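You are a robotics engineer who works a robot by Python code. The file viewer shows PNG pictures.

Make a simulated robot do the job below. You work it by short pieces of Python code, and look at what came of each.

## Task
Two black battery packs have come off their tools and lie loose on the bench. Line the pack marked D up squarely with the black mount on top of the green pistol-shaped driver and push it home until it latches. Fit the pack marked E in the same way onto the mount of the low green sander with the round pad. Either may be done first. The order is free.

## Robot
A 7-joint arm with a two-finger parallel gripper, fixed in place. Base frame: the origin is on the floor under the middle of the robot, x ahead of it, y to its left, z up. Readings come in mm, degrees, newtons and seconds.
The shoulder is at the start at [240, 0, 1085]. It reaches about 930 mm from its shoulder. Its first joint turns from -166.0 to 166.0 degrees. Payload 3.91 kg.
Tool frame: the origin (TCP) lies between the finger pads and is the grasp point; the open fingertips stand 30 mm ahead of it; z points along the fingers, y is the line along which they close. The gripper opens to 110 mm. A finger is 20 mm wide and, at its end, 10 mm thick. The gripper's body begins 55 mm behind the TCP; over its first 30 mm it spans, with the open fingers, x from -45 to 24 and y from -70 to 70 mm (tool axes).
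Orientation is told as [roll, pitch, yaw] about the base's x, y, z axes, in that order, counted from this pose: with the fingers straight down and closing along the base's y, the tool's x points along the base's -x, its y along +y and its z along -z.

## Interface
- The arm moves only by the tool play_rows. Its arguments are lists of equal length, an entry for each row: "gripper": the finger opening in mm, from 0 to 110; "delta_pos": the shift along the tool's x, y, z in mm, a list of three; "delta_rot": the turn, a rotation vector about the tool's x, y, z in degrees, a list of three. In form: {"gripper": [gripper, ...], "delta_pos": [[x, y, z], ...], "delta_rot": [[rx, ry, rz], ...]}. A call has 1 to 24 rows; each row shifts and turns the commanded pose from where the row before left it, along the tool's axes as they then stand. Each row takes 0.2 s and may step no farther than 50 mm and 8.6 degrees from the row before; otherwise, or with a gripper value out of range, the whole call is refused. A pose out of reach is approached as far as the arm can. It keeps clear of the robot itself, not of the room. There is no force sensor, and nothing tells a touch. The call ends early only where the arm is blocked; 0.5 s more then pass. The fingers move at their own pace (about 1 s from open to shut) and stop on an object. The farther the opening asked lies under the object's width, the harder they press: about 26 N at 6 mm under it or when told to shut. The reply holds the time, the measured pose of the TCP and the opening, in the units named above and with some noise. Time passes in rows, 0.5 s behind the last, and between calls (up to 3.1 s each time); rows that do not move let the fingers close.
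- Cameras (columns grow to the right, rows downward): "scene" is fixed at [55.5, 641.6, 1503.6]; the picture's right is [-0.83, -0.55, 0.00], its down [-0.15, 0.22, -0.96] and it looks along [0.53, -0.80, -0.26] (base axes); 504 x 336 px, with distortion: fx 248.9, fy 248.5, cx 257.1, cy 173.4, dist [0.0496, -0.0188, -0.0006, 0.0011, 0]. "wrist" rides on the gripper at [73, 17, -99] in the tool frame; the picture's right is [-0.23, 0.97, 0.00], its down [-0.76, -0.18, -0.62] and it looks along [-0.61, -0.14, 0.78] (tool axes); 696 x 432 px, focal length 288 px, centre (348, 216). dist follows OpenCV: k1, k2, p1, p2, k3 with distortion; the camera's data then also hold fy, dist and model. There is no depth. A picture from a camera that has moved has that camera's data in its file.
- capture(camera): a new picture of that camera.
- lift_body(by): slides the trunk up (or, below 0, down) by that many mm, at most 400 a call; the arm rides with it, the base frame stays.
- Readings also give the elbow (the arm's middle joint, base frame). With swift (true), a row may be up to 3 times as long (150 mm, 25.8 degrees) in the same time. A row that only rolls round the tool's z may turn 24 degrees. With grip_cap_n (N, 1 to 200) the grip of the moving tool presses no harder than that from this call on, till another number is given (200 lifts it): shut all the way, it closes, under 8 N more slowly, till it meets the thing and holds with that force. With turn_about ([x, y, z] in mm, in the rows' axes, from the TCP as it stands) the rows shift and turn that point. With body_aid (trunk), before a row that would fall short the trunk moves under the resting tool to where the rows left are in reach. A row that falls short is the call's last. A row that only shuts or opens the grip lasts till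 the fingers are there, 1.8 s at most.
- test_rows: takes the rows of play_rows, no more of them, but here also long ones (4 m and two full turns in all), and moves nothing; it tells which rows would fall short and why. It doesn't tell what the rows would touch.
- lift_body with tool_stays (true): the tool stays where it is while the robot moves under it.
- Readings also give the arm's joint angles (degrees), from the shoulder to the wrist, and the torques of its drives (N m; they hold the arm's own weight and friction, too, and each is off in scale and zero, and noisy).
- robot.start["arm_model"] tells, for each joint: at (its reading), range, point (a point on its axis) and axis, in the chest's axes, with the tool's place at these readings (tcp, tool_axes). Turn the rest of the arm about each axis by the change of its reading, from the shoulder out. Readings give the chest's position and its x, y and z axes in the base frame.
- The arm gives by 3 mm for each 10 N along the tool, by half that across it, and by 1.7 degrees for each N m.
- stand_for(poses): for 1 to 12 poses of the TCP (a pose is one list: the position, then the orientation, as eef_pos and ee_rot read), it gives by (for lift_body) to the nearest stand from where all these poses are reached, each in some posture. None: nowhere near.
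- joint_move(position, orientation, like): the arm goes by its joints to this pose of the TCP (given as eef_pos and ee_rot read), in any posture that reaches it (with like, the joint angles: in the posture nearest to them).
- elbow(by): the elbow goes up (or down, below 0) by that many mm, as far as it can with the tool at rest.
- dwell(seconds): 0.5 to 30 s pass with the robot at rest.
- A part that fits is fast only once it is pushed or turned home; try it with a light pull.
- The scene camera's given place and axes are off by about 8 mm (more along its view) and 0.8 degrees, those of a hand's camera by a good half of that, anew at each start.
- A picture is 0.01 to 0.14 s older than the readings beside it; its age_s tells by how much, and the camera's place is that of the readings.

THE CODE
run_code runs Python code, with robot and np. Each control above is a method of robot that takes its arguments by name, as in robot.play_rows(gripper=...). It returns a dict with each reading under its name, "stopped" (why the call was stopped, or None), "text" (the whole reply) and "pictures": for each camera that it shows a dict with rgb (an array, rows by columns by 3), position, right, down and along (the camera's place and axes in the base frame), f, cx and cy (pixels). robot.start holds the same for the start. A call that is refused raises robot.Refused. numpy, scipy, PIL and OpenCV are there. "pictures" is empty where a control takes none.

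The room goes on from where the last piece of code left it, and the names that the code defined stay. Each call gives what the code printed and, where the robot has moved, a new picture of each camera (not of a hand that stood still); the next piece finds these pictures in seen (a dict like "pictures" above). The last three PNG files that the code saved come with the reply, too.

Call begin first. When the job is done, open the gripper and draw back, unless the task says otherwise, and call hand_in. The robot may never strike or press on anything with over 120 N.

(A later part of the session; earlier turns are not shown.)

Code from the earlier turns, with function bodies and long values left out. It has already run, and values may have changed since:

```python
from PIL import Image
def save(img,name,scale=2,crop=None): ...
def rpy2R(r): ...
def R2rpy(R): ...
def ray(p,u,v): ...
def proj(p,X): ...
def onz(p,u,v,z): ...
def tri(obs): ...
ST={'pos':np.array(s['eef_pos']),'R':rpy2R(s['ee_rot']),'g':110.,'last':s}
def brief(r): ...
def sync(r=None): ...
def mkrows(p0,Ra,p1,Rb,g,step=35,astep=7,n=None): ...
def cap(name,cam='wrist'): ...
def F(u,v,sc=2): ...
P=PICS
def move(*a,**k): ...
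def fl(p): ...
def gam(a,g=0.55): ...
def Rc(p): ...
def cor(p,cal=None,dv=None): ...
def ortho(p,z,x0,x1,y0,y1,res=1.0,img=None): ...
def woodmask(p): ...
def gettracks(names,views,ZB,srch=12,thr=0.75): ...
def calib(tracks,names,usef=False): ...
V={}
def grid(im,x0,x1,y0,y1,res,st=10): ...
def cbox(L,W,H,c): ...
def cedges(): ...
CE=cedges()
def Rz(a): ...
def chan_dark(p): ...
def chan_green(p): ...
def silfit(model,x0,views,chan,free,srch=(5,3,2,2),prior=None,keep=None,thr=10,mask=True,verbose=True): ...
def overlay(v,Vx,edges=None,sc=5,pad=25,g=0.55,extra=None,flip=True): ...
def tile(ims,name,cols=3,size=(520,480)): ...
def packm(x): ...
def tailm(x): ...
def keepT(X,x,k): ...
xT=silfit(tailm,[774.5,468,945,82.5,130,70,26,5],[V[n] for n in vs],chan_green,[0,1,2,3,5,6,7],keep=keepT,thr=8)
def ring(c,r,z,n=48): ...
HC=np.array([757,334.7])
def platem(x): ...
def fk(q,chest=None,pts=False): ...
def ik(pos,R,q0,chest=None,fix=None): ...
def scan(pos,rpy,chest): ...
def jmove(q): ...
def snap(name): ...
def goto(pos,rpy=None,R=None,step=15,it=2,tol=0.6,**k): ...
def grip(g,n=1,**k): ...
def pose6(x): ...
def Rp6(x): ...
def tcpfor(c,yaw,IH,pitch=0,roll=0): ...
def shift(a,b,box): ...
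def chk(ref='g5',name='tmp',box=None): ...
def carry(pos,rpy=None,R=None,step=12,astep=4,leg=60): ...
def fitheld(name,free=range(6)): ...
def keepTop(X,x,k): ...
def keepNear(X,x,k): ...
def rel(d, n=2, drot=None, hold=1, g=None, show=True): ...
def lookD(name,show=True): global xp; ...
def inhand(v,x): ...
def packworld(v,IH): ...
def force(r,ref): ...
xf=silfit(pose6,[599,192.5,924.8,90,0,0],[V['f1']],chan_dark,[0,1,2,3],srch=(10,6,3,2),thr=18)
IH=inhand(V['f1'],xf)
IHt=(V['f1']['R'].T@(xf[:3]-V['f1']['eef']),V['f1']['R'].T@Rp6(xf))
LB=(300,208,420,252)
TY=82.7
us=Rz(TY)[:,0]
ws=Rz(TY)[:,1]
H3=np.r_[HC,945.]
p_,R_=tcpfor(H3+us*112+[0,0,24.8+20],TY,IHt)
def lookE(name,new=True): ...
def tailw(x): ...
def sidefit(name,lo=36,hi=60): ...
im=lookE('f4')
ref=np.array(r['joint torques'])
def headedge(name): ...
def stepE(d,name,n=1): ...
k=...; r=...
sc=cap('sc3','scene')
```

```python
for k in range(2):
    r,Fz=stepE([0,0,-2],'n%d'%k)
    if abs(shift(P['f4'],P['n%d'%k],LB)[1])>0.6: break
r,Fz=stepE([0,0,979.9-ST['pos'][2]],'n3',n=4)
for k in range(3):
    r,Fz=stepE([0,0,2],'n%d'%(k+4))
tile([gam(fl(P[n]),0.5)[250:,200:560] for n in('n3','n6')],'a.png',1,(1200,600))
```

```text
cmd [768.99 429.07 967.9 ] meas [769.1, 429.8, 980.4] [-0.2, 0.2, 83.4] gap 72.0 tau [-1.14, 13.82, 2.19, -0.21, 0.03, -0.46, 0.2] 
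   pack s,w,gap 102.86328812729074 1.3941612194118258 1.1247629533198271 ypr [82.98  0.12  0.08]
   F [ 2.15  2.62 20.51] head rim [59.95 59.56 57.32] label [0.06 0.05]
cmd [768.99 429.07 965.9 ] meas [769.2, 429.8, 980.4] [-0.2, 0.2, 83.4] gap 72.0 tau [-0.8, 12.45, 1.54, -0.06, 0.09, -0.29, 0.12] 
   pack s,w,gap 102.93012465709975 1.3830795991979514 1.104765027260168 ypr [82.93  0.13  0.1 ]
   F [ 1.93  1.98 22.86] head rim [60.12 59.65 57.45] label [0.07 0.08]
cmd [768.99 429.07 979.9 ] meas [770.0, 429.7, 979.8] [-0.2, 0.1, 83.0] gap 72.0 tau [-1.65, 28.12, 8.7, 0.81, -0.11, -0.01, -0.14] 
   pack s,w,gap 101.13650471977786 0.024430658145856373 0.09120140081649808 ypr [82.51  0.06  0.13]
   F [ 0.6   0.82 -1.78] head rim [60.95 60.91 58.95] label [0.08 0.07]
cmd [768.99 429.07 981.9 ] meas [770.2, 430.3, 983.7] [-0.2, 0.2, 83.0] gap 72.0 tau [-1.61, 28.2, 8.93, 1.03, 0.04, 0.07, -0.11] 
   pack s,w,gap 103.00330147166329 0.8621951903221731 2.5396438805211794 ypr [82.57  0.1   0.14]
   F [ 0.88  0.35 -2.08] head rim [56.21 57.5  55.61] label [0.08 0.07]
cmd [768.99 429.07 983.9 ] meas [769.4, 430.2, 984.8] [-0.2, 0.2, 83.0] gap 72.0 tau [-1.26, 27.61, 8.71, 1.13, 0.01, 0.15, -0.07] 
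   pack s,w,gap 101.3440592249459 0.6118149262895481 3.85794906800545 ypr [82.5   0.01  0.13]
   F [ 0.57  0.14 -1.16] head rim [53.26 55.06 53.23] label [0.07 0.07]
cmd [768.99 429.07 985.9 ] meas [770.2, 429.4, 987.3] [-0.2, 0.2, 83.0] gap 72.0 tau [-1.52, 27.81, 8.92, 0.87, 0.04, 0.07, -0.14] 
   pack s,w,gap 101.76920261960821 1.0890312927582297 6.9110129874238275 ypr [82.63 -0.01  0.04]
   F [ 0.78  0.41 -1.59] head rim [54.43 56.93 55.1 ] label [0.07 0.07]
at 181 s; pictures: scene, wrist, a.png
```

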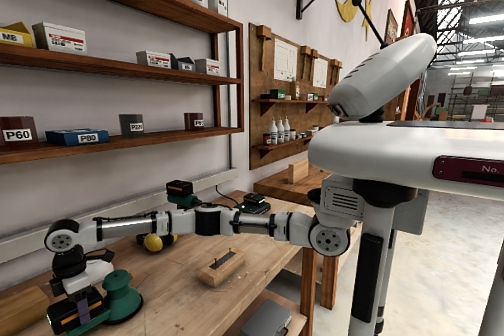

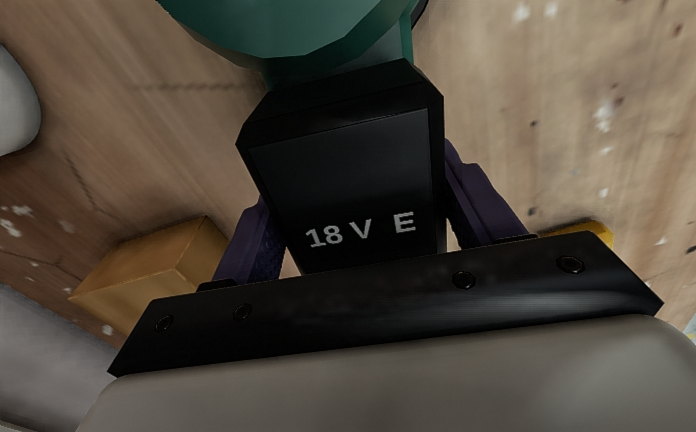

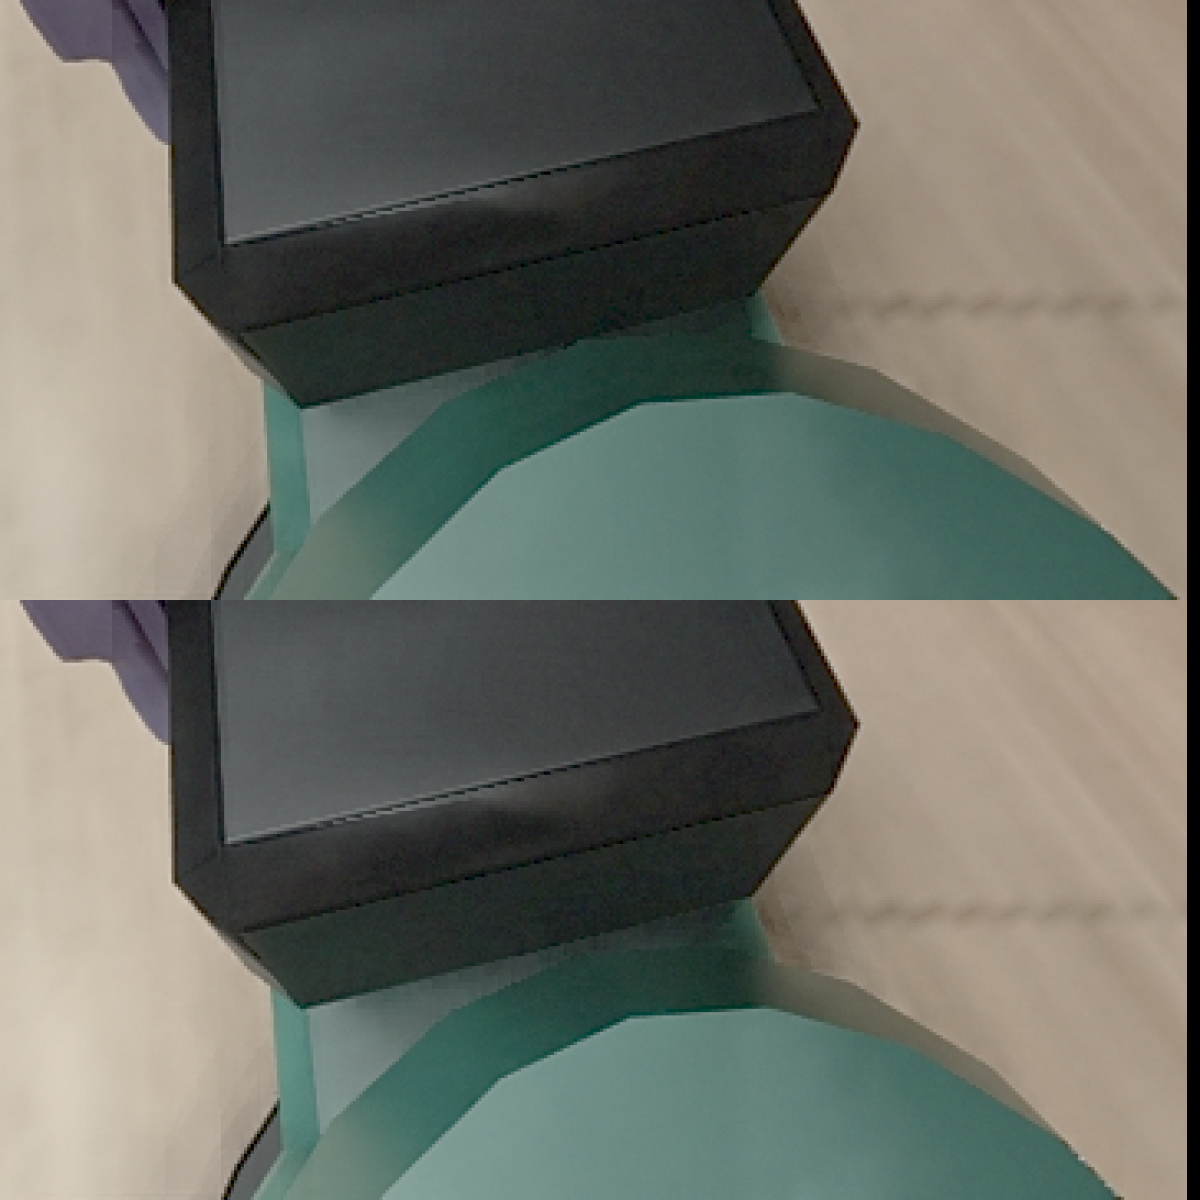

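```python
ref=np.array(ST['last']['joint torques'])
r,Fz=stepE([0,0,-4],'q0',n=2)
for k in range(4):
    r,Fz=stepE(-us*2,'q%d'%(k+1))
    if np.linalg.norm(Fz)>3: break
Image.fromarray(lookE('q%d'%(k+1),False)).save('a.png')
sc=cap('sc3','scene');save(gam(sc['rgb'],0.7),'b.png',8,(35,240,165,336))
```

```text
cmd [768.99 429.07 981.9 ] meas [769.7, 430.3, 983.6] [-0.2, 0.2, 83.0] gap 72.0 tau [-1.96, 27.28, 8.69, 1.04, -0.09, 0.23, -0.14] 
   pack s,w,gap 102.03600558255116 0.8413539435177282 4.1355117314731835 ypr [82.6   0.03  0.12]
   F [-0.51 -0.73  1.  ] head rim [55.15 56.72 54.78] label [0.08 0.07]
cmd [768.74 427.08 981.9 ] meas [770.4, 427.2, 983.0] [-0.2, 0.2, 83.0] gap 72.0 tau [-1.65, 27.2, 9.25, 1.16, 0.06, 0.12, -0.11] 
   pack s,w,gap 100.90732013471401 1.6464063693031774 3.630012133357763 ypr [82.6  -0.06  0.21]
   F [ 0.18 -0.38  0.27] head rim [64.93 66.98 65.17] label [0.07 0.07]
cmd [768.48 425.1  981.9 ] meas [769.1, 426.2, 982.4] [-0.2, 0.2, 83.0] gap 72.0 tau [-1.7, 28.21, 8.96, 0.99, 0.02, 0.05, -0.11] 
   pack s,w,gap 98.9298273000764 0.8411745333349977 3.7801435144371673 ypr [82.54  0.06  0.16]
   F [ 0.1   0.02 -0.53] head rim [73.4  76.23 74.52] label [0.07 0.07]
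cmd [768.23 423.12 981.9 ] meas [769.0, 424.2, 983.8] [-0.2, 0.2, 83.0] gap 72.0 tau [-1.33, 26.55, 8.49, 0.84, -0.12, 0.12, -0.12] 
   pack s,w,gap 95.83736816311486 -0.18542342081865903 3.3102603600444347 ypr [82.6   0.03  0.21]
   F [-0.54 -0.06  1.88] head rim [48.24 51.12 24.06] label [0.07 0.07]
cmd [767.97 421.13 981.9 ] meas [769.1, 423.1, 984.9] [-0.3, 0.0, 83.0] gap 72.0 tau [0.85, 25.56, 8.07, 0.79, -0.13, -0.65, -0.06] 
   pack s,w,gap 94.51830117422064 1.8784722696170109 4.162049352173835 ypr [82.61 -0.06  0.12]
   F [0.87 3.61 2.25] head rim [43.29 52.67 22.42] label [0.07 0.07]
   pack s,w,gap 94.51830117422064 1.8784722696170109 4.162049352173835 ypr [82.61 -0.06  0.12]
at 184 s; pictures: scene, wrist, a.png, b.png
```

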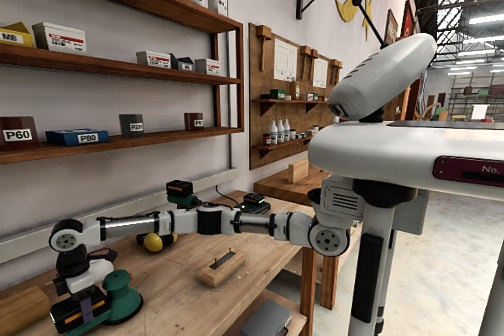

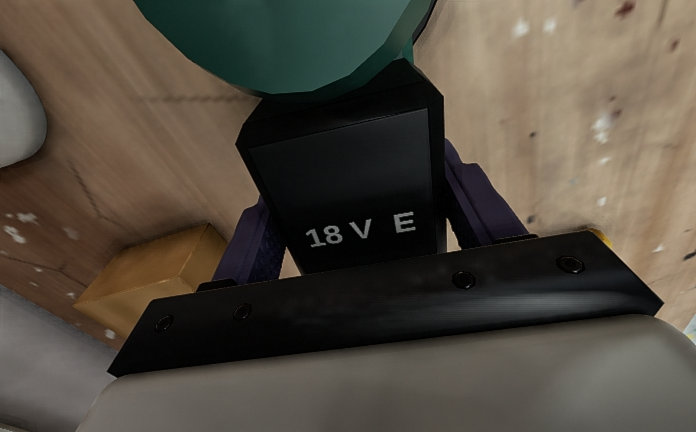

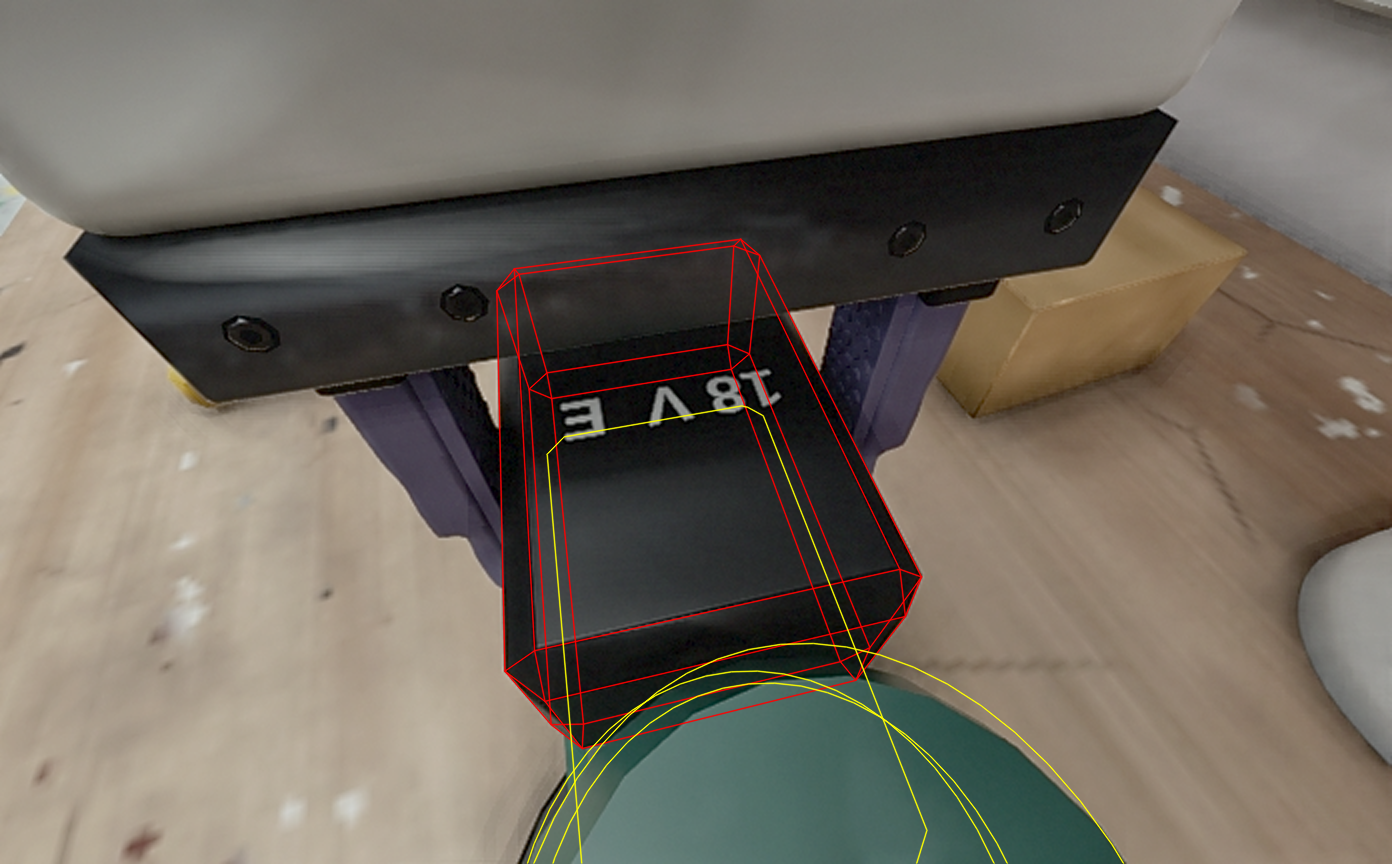

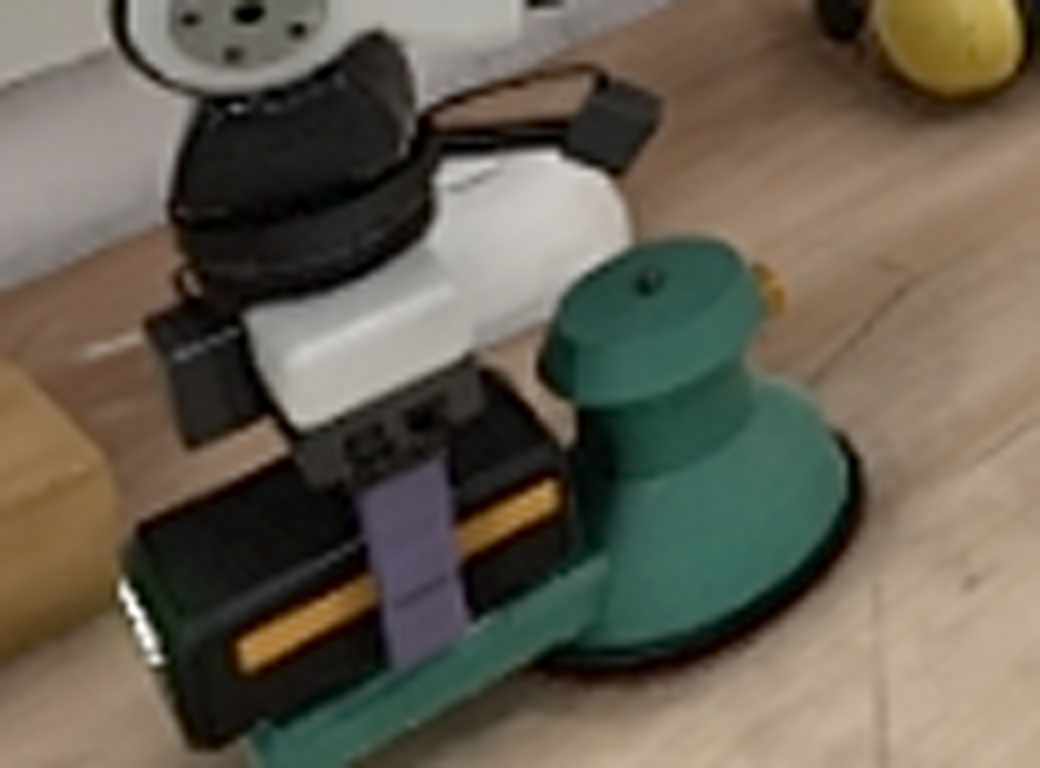

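```python
def stepE(d,name,n=1,show=True):
    r=rel(d,n=n,show=False);Fz=force(r,ref);v=snap(name);x0=packworld(v,IH);dd=x0[:3]-H3;c=ST['pos']-H3;m=np.array(r['eef_pos'])-H3
    print('cmd s %.1f w %.1f z %.1f | meas s %.1f w %.1f z %.1f | cam s %.1f w %.1f gap %.1f | F s %.1f w %.1f z %.1f | tau6 %.2f'%(c@us+7.9,c@ws,c[2],m@us+7.9,m@ws,m[2],dd@us,dd@ws,dd[2]-24.8,Fz@us,Fz@ws,Fz[2],r['joint torques'][5]),'label',shift(P['f4'],P[name],LB)[:2],'gap',r['finger_gap'],r['stopped'] or '')
    return r,Fz
r,Fz=stepE(us*2,'t0')
for k in range(10):
    r,Fz=stepE([0,0,-2],'t%d'%(k+1))
    if Fz[2]>19 or abs(Fz@us)>10: break
Image.fromarray(lookE('t%d'%(k+1),False)).save('a.png')
sc=cap('sc3','scene');save(gam(sc['rgb'],0.7),'b.png',8,(35,240,165,336))
```

```text
cmd s 97.0 w 0.1 z 36.9 | meas s 98.6 w -0.7 z 38.2 | cam s 96.1 w 1.1 gap 3.0 | F s 0.8 w 0.1 z 2.2 | tau6 -0.08 label [0.07 0.07] gap 72.0 
cmd s 97.0 w 0.1 z 34.9 | meas s 98.3 w -0.6 z 37.7 | cam s 96.4 w 1.7 gap 2.6 | F s 2.5 w -0.1 z 5.8 | tau6 -0.39 label [0.07 0.07] gap 72.0 
cmd s 97.0 w 0.1 z 32.9 | meas s 98.6 w -0.8 z 37.4 | cam s 96.7 w 1.8 gap 2.0 | F s 2.1 w 0.8 z 8.4 | tau6 -0.26 label [0.08 0.07] gap 72.0 
cmd s 97.0 w 0.1 z 30.9 | meas s 98.0 w 1.1 z 37.5 | cam s 97.1 w 1.7 gap 1.4 | F s 4.4 w 1.1 z 12.0 | tau6 -0.68 label [0.11 0.1 ] gap 72.0 
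cmd s 97.0 w 0.1 z 28.9 | meas s 99.6 w 0.1 z 36.2 | cam s 97.7 w 2.8 gap 1.0 | F s 5.0 w 0.2 z 11.8 | tau6 -0.86 label [0.18 0.19] gap 72.0 
cmd s 97.0 w 0.1 z 26.9 | meas s 99.7 w 0.6 z 36.1 | cam s 98.0 w 2.2 gap 0.8 | F s 6.4 w -0.5 z 15.0 | tau6 -1.17 label [0.23 0.3 ] gap 72.0 
cmd s 97.0 w 0.1 z 24.9 | meas s 99.8 w 0.1 z 36.1 | cam s 98.3 w 1.8 gap 0.0 | F s 5.7 w 1.1 z 18.5 | tau6 -0.94 label [0.25 0.38] gap 72.0 
cmd s 97.0 w 0.1 z 22.9 | meas s 99.8 w 0.5 z 36.0 | cam s 98.4 w 3.7 gap 1.9 | F s 7.7 w -0.4 z 25.8 | tau6 -1.41 label [0.31 0.62] gap 72.0 
   pack s,w,gap 98.44727704615129 3.694246807660245 1.9401345754062724 ypr [83.04  0.02  0.13]
at 189 s; pictures: scene, wrist, a.png, b.png
```

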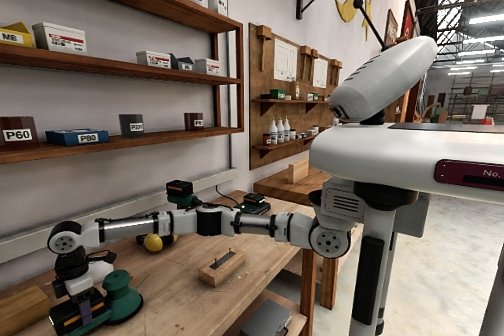

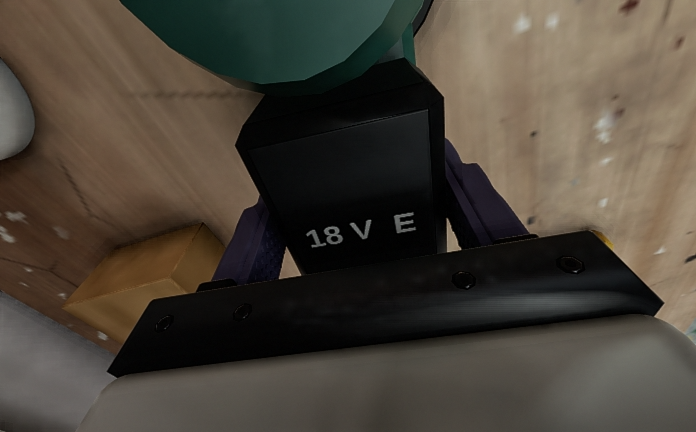

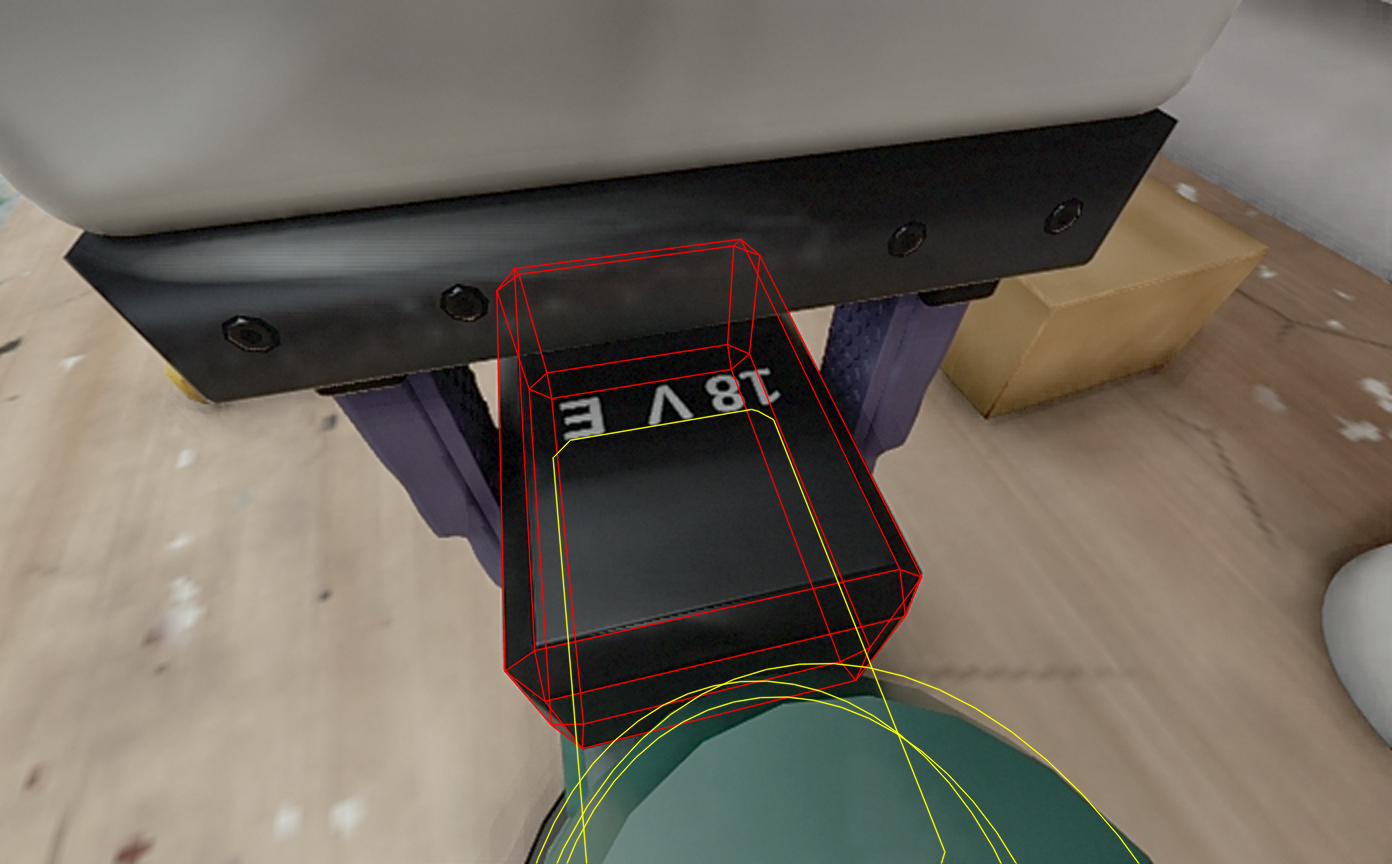

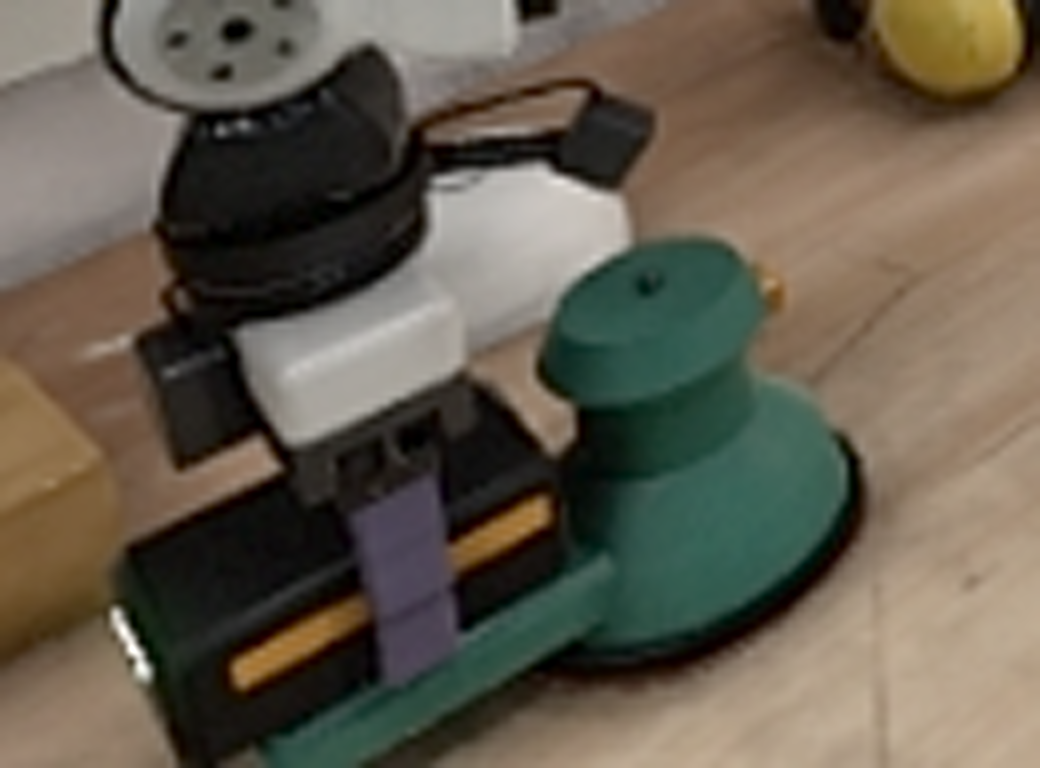

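```python
r,Fz=stepE(us*1.5+[0,0,12],'w0',n=4)
for k in range(3):
    r,Fz=stepE([0,0,2],'w%d'%(k+1))
tile([gam(fl(P[n]),0.5)[250:,200:560] for n in('w0','w3')],'a.png',1,(1200,600))
```

```text
cmd s 98.5 w 0.1 z 34.9 | meas s 100.0 w -0.3 z 36.0 | cam s 98.2 w 2.9 gap -0.0 | F s 2.1 w 1.1 z 6.4 | tau6 -0.25 label [0.32 0.72] gap 72.0 
cmd s 98.5 w 0.1 z 36.9 | meas s 99.2 w -0.2 z 35.8 | cam s 98.2 w 2.7 gap 0.1 | F s 2.5 w 1.2 z 2.2 | tau6 -0.33 label [0.32 0.71] gap 72.0 
cmd s 98.5 w 0.1 z 38.9 | meas s 98.5 w -1.1 z 39.1 | cam s 98.8 w 0.6 gap 5.2 | F s -0.0 w -0.0 z 0.5 | tau6 0.06 label [0.32 0.71] gap 72.0 
cmd s 98.5 w 0.1 z 40.9 | meas s 99.2 w -1.4 z 42.3 | cam s 98.4 w 0.1 gap 7.2 | F s 0.0 w -0.0 z -0.4 | tau6 0.06 label [0.32 0.71] gap 72.0
at 193 s; pictures: scene, wrist, a.png
```

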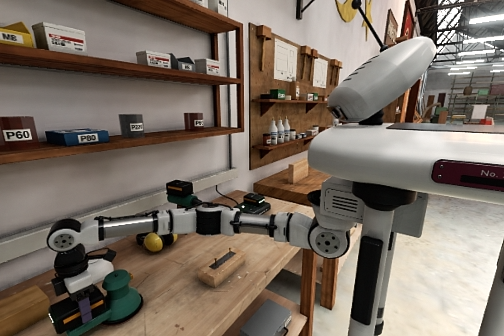

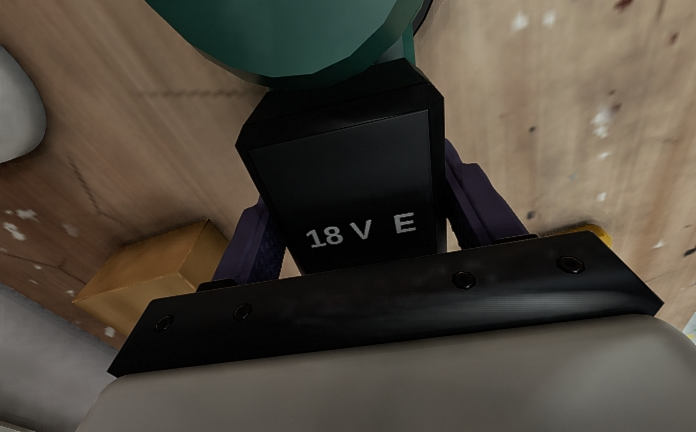

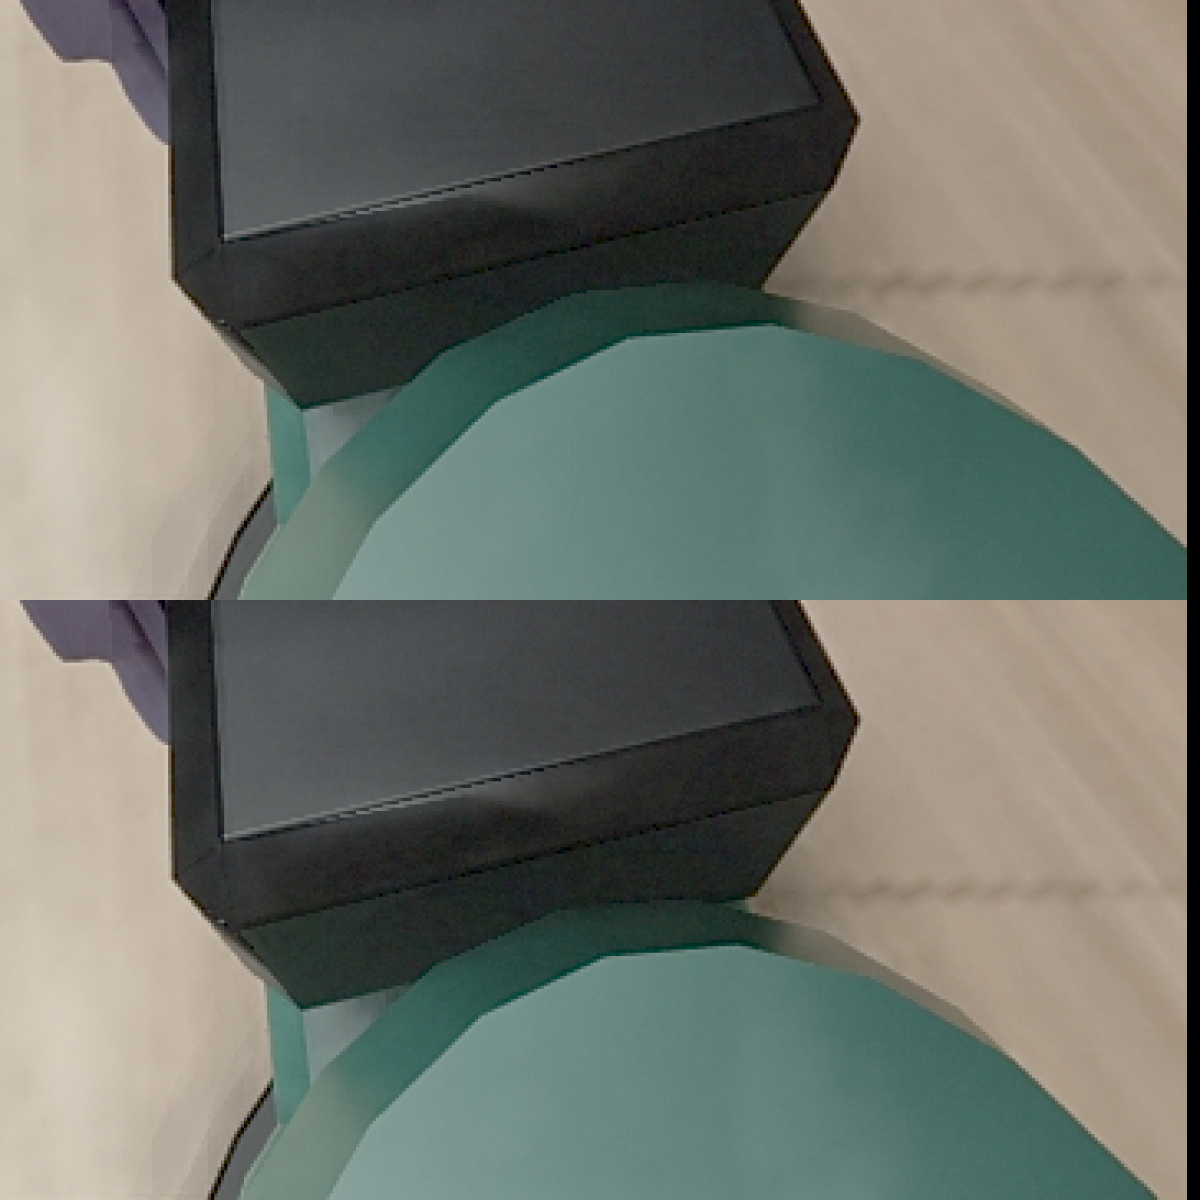

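```python
def cmdto(s_,w_,z_): return H3+us*(s_-7.9)+ws*w_+[0,0,z_]-ST['pos']
def trial(s_,w_=0.8,zmin=22):
    print('--- trial',s_)
    stepE(cmdto(s_,w_,41),'x0',n=2)
    stepE(cmdto(s_,w_,34),'x1',n=3)
    r,Fz=stepE(cmdto(s_,w_,28),'x2',n=3)
    r,Fz=stepE(cmdto(s_,w_,zmin),'x3',n=3)
    stepE(cmdto(s_,w_,35),'x4',n=4)
    r,Fz=stepE(cmdto(s_,w_,40),'x5',n=3)
    return Fz[2]<-3.5
for s_ in (106.5,110.5,114.5):
    ok=trial(s_)
    if ok: break
print(ok)
sc=cap('sc3','scene');save(gam(sc['rgb'],0.7),'b.png',8,(35,240,165,336))
```

```text
--- trial 106.5
cmd s 106.5 w 0.8 z 41.0 | meas s 106.3 w -0.1 z 42.1 | cam s 106.4 w 1.5 gap 7.6 | F s 0.0 w -0.2 z -1.0 | tau6 0.04 label [0.33 0.71] gap 72.0 
cmd s 106.5 w 0.8 z 34.0 | meas s 106.6 w -0.8 z 35.7 | cam s 107.7 w 2.6 gap 0.7 | F s -0.4 w 0.4 z 1.2 | tau6 0.17 label [0.32 0.71] gap 72.0 
cmd s 106.5 w 0.8 z 28.0 | meas s 106.3 w 0.1 z 36.0 | cam s 105.6 w 1.2 gap 0.7 | F s 1.5 w 0.4 z 12.0 | tau6 -0.23 label [0.32 0.71] gap 72.0 
cmd s 106.5 w 0.8 z 22.0 | meas s 106.7 w 0.6 z 35.7 | cam s 106.4 w 2.4 gap -0.8 | F s 1.9 w -0.2 z 23.2 | tau6 -0.28 label [0.32 0.71] gap 72.0 
cmd s 106.5 w 0.8 z 35.0 | meas s 106.8 w -0.2 z 35.6 | cam s 105.6 w 2.0 gap 1.5 | F s -0.4 w 0.1 z 2.1 | tau6 0.14 label [0.31 0.71] gap 72.0 
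cmd s 106.5 w 0.8 z 40.0 | meas s 107.1 w -0.9 z 40.1 | cam s 105.5 w 1.5 gap 5.6 | F s 0.0 w 0.1 z 0.2 | tau6 0.08 label [0.32 0.71] gap 72.0 
--- trial 110.5
cmd s 110.5 w 0.8 z 41.0 | meas s 111.2 w -0.8 z 40.7 | cam s 109.8 w 1.8 gap 5.5 | F s -0.1 w 0.1 z -0.3 | tau6 0.09 label [0.31 0.71] gap 72.0 
cmd s 110.5 w 0.8 z 34.0 | meas s 112.4 w -0.1 z 35.8 | cam s 110.3 w 0.6 gap 0.9 | F s -0.3 w 0.2 z 1.9 | tau6 0.16 label [0.32 0.71] gap 72.0 
cmd s 110.5 w 0.8 z 28.0 | meas s 112.2 w 0.7 z 34.7 | cam s 111.0 w 3.0 gap 0.2 | F s 0.4 w 0.4 z 12.0 | tau6 0.03 label [0.32 0.72] gap 72.0 
cmd s 110.5 w 0.8 z 22.0 | meas s 112.1 w 2.4 z 34.5 | cam s 110.3 w 3.7 gap 0.1 | F s 2.0 w -0.3 z 22.9 | tau6 -0.32 label [0.32 0.71] gap 72.0 
cmd s 110.5 w 0.8 z 35.0 | meas s 111.7 w -0.1 z 36.0 | cam s 110.4 w 1.7 gap 0.3 | F s 0.2 w 0.2 z 0.9 | tau6 0.04 label [0.32 0.7 ] gap 72.0 
cmd s 110.5 w 0.8 z 40.0 | meas s 111.3 w 0.0 z 40.1 | cam s 110.6 w 2.2 gap 7.2 | F s 0.0 w 0.1 z -0.0 | tau6 0.08 label [0.33 0.71] gap 72.0 
--- trial 114.5
cmd s 114.5 w 0.8 z 41.0 | meas s 115.9 w -0.6 z 41.9 | cam s 114.1 w 0.8 gap 6.3 | F s 0.1 w 0.4 z -0.1 | tau6 0.09 label [0.33 0.71] gap 72.0 
cmd s 114.5 w 0.8 z 34.0 | meas s 114.8 w 0.7 z 35.2 | cam s 114.2 w 0.9 gap 0.2 | F s -0.5 w 0.4 z 1.9 | tau6 0.21 label [0.32 0.71] gap 72.0 
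cmd s 114.5 w 0.8 z 28.0 | meas s 115.5 w -0.2 z 34.5 | cam s 115.6 w 2.7 gap -0.2 | F s 1.2 w 0.7 z 11.6 | tau6 -0.13 label [0.31 0.7 ] gap 72.0 
cmd s 114.5 w 0.8 z 22.0 | meas s 115.9 w 1.7 z 35.0 | cam s 114.9 w 2.5 gap -0.7 | F s 3.1 w 0.0 z 22.6 | tau6 -0.50 label [0.33 0.7 ] gap 72.0 
cmd s 114.5 w 0.8 z 35.0 | meas s 116.0 w -0.1 z 36.8 | cam s 114.0 w 1.8 gap 0.2 | F s 0.8 w 0.5 z 1.7 | tau6 -0.06 label [0.33 0.7 ] gap 72.0 
cmd s 114.5 w 0.8 z 40.0 | meas s 116.5 w -1.1 z 42.6 | cam s 115.4 w 0.9 gap 5.6 | F s -0.4 w 0.3 z 0.0 | tau6 0.17 label [0.34 0.7 ] gap 72.0 
False
at 210 s; pictures: scene, wrist, b.png
```

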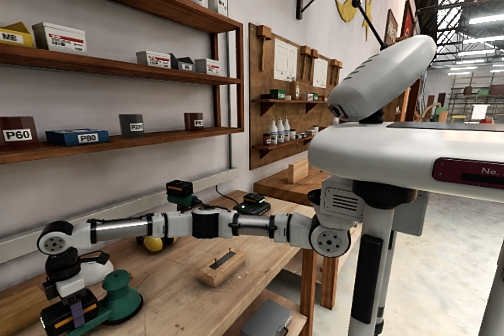

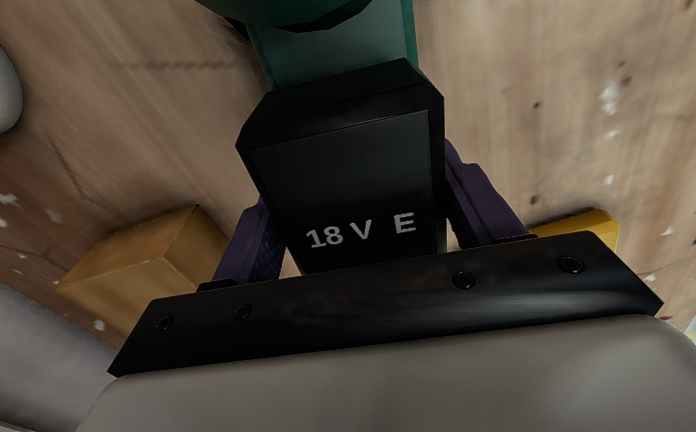

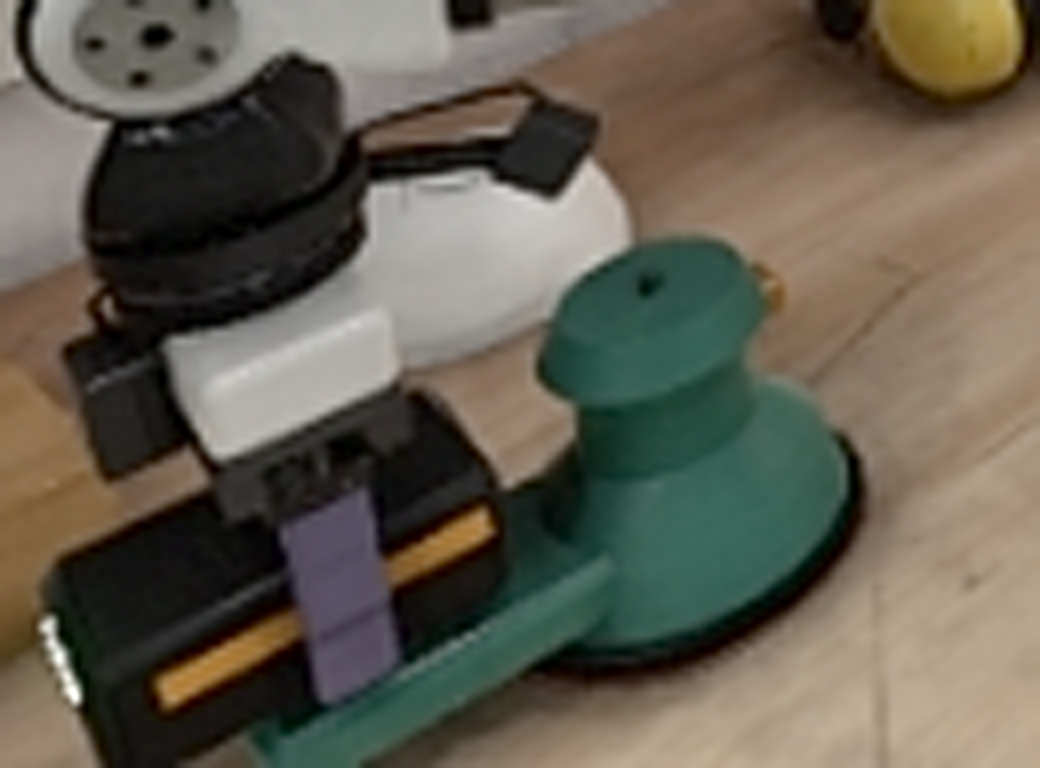

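```python
s_=100.3
stepE(cmdto(s_,0.5,41),'x0',n=4)
stepE(cmdto(s_,0.5,34),'x1',n=3)
stepE(cmdto(s_,0.5,24),'x2',n=4)
for z in (22,20,18,16,14):
    r,Fz=stepE(cmdto(s_,0.5,z),'x3')
    if r['eef_pos'][2]<977.5: break
r=robot.dwell(seconds=1.0);ST['last']=r
stepE(cmdto(s_,0.5,35),'x4',n=6)
r,Fz=stepE(cmdto(s_,0.5,38),'x5',n=2)
r,Fz=stepE(cmdto(s_,0.5,40),'x6',n=2)
tile([gam(fl(P[n]),0.5)[250:,200:560] for n in('x3','x6')],'a.png',1,(1200,600))
```

```text
cmd s 100.3 w 0.5 z 41.0 | meas s 99.9 w 0.3 z 42.3 | cam s 100.4 w 1.3 gap 7.2 | F s 0.0 w -0.1 z 0.4 | tau6 0.05 label [0.33 0.7 ] gap 72.0 
cmd s 100.3 w 0.5 z 34.0 | meas s 101.9 w 1.5 z 36.4 | cam s 101.0 w 3.2 gap 0.3 | F s 0.3 w 0.4 z 3.5 | tau6 0.01 label [0.33 0.7 ] gap 72.0 
cmd s 100.3 w 0.5 z 24.0 | meas s 101.5 w 1.2 z 35.0 | cam s 100.3 w 2.1 gap -0.8 | F s 1.7 w 0.7 z 18.6 | tau6 -0.25 label [0.33 0.7 ] gap 72.0 
cmd s 100.3 w 0.5 z 22.0 | meas s 101.8 w 1.4 z 34.9 | cam s 101.0 w 2.4 gap -0.0 | F s 0.8 w 0.0 z 22.2 | tau6 -0.11 label [0.34 0.7 ] gap 72.0 
cmd s 100.3 w 0.5 z 20.0 | meas s 101.7 w 1.4 z 34.9 | cam s 100.9 w 2.5 gap 0.0 | F s 1.9 w 0.3 z 26.1 | tau6 -0.30 label [0.33 0.69] gap 72.0 
cmd s 100.3 w 0.5 z 18.0 | meas s 101.8 w 1.5 z 34.8 | cam s 101.0 w 2.6 gap -0.0 | F s 2.4 w 0.2 z 29.2 | tau6 -0.39 label [0.31 0.72] gap 72.0 
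cmd s 100.3 w 0.5 z 16.0 | meas s 102.3 w 1.6 z 35.4 | cam s 101.4 w 2.7 gap -0.3 | F s 2.4 w 0.3 z 32.8 | tau6 -0.35 label [0.35 1.01] gap 72.0 
cmd s 100.3 w 0.5 z 14.0 | meas s 101.7 w 1.8 z 34.4 | cam s 101.9 w 3.4 gap -1.1 | F s 3.4 w 1.0 z 34.9 | tau6 -0.51 label [0.64 2.68] gap 72.0 
cmd s 100.3 w 0.5 z 35.0 | meas s 102.0 w 1.3 z 35.5 | cam s 100.8 w 1.1 gap 0.1 | F s 0.3 w 0.4 z -0.0 | tau6 0.02 label [0.79 3.5 ] gap 72.0 
cmd s 100.3 w 0.5 z 38.0 | meas s 100.6 w 0.2 z 40.2 | cam s 101.3 w 1.1 gap 4.4 | F s -0.0 w 0.1 z -0.2 | tau6 0.08 label [0.78 3.5 ] gap 72.0 
cmd s 100.3 w 0.5 z 40.0 | meas s 101.1 w 0.0 z 40.1 | cam s 99.9 w 3.6 gap 5.2 | F s -0.1 w 0.2 z 0.8 | tau6 0.10 label [0.78 3.51] gap 72.0
at 220 s; pictures: scene, wrist, a.png
```

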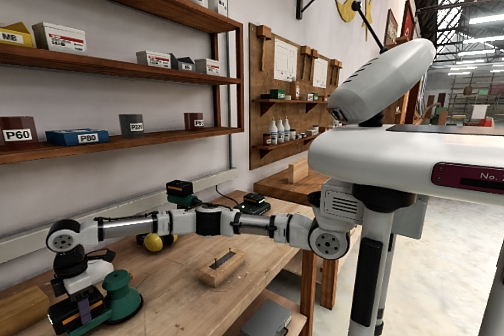

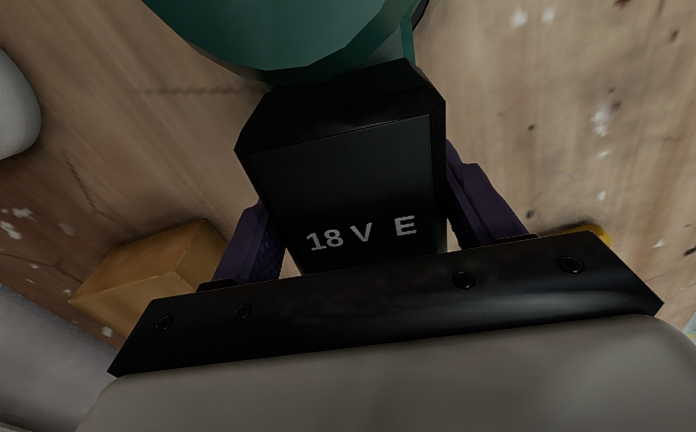

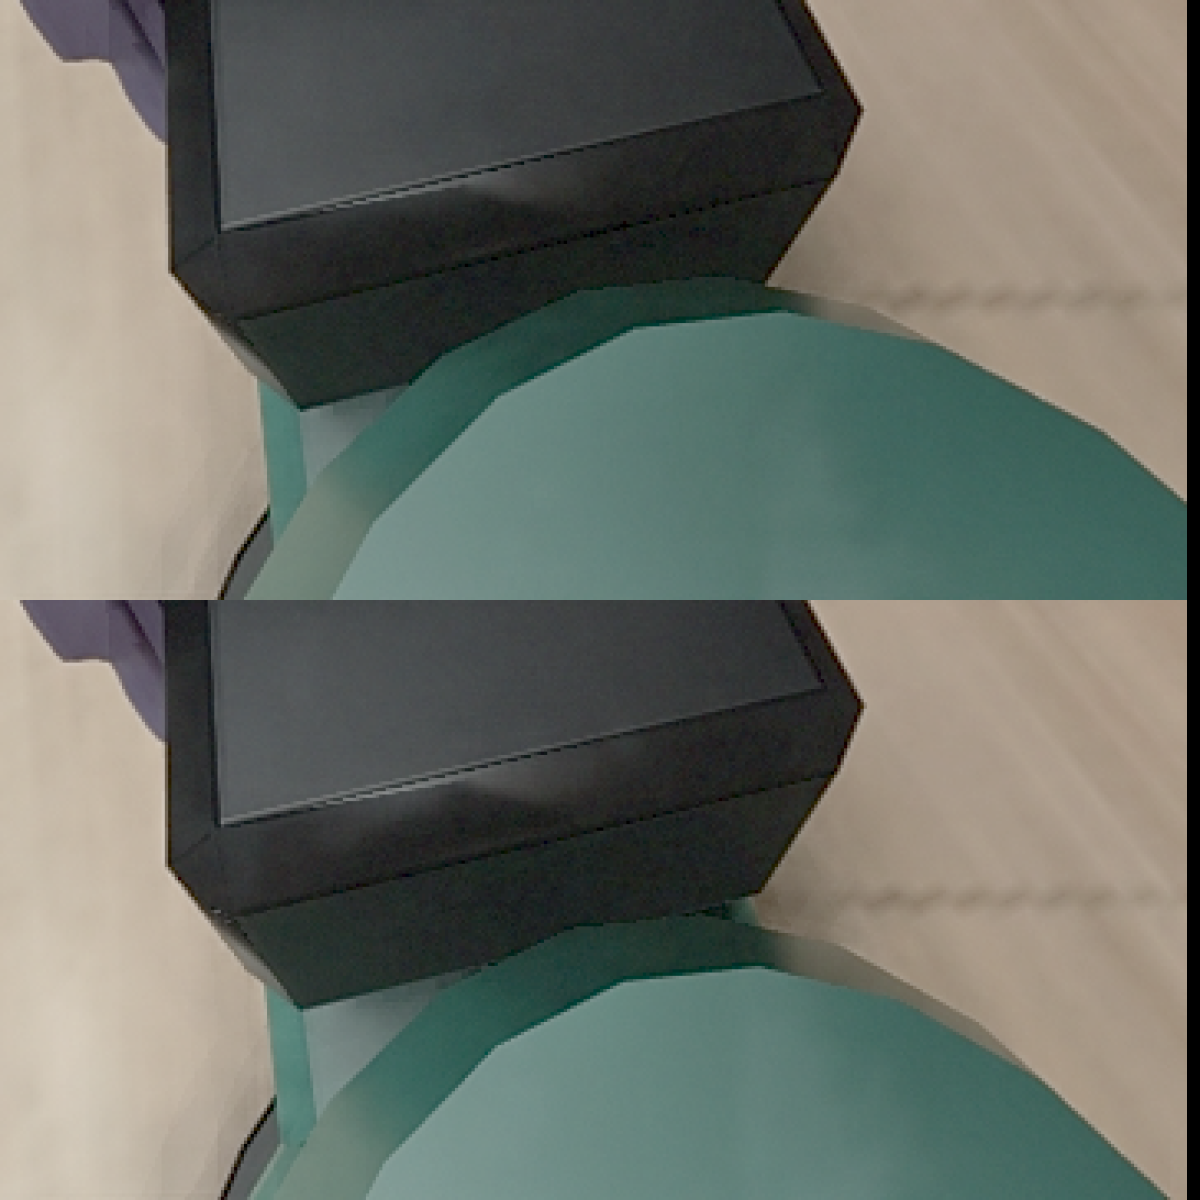

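```python
boxes={'cornerL':(208,66,232,104),'cornerR':(420,14,446,46),'barrel':(385,2,410,28),'packL':(220,110,240,135),'packR':(432,62,452,90),'top':(300,244,345,262),'bg':(60,10,130,60)}
for n in ['k0','k1','k2','k3','k4','k5','k6','k7','k8','k9','u0','u1','u2','u3']:
    print(n,' '.join('%s %s'%(b,shift(P['k5'],P[n],bx)[:2]) for b,bx in boxes.items()))
save(gam(fl(P['o5']),0.4),'a.png',9,(555,240,696,375))
save(gam(fl(P['o4']),0.4),'b.png',7,(480,165,640,275))
```

```text
k0 cornerL [-1.18 -5.29] cornerR [-0.99 -6.55] barrel [-5.16 -2.  ] packL [0.03 0.04] packR [-0.14  0.13] top [-0.01  0.01] bg [ 0.02 -0.91]
k1 cornerL [ 0.19 -1.26] cornerR [ 1.16 -1.96] barrel [ 1.19 -2.  ] packL [0.02 0.06] packR [0.23 0.15] top [0.   0.01] bg [0.22 0.05]
k2 cornerL [-1.29 -0.11] cornerR [-1.12 -0.34] barrel [ 0.31 -0.83] packL [0.01 0.01] packR [-0.21 -0.  ] top [-0.01  0.01] bg [-0.35  0.02]
k3 cornerL [ 0.01 -0.01] cornerR [0.01 0.  ] barrel [ 0.05 -0.04] packL [0.   0.01] packR [-0.01  0.  ] top [-0.    0.01] bg [ 0.07 -0.05]
k4 cornerL [ 0. -0.] cornerR [ 0.01 -0.01] barrel [ 0.   -0.06] packL [-0.    0.02] packR [-0.01  0.  ] top [0.   0.01] bg [ 0.03 -0.01]
k5 cornerL [ 0. -0.] cornerR [0. 0.] barrel [-0.02 -0.06] packL [-0.    0.01] packR [-0.01  0.01] top [-0.    0.01] bg [ 0.01 -0.  ]
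k6 cornerL [-0.02  0.  ] cornerR [-0.01  0.  ] barrel [ 0.04 -0.04] packL [-0.02  0.01] packR [-0.01  0.02] top [0.01 0.01] bg [ 0.01 -0.01]
k7 cornerL [-0.01 -0.  ] cornerR [-0.01 -0.01] barrel [-0.01 -0.06] packL [-0.01  0.02] packR [-0.02  0.02] top [0.01 0.01] bg [ 0. -0.]
k8 cornerL [-0.06  0.05] cornerR [-0.02 -0.  ] barrel [ 0.   -0.05] packL [-0.02  0.02] packR [-0.03  0.03] top [0.06 0.01] bg [ 0.02 -0.05]
k9 cornerL [-0.15  0.2 ] cornerR [-0.01  0.01] barrel [0.18 0.02] packL [-0.06  0.04] packR [-0.04  0.04] top [0.19 0.01] bg [-0.01 -0.12]
u0 cornerL [-0.17  0.22] cornerR [-0.02 -0.01] barrel [0.15 0.01] packL [-0.04  0.1 ] packR [-0.04  0.1 ] top [0.26 0.01] bg [ 0.02 -0.1 ]
u1 cornerL [-0.17  0.22] cornerR [-0.02 -0.01] barrel [ 0.03 -0.01] packL [-0.03  0.09] packR [-0.04  0.1 ] top [0.25 0.01] bg [-0.03 -0.06]
u2 cornerL [-0.17  0.22] cornerR [-0.02  0.01] barrel [-0.01 -0.02] packL [-0.04  0.07] packR [-0.04  0.08] top [0.23 0.01] bg [-0.63 -0.31]
u3 cornerL [-0.13  0.24] cornerR [-0.04 -0.01] barrel [-0.02 -0.04] packL [-0.04  0.07] packR [-0.04  0.06] top [0.22 0.01] bg [-1.51 -3.79]
at 220 s; pictures: a.png, b.png
```

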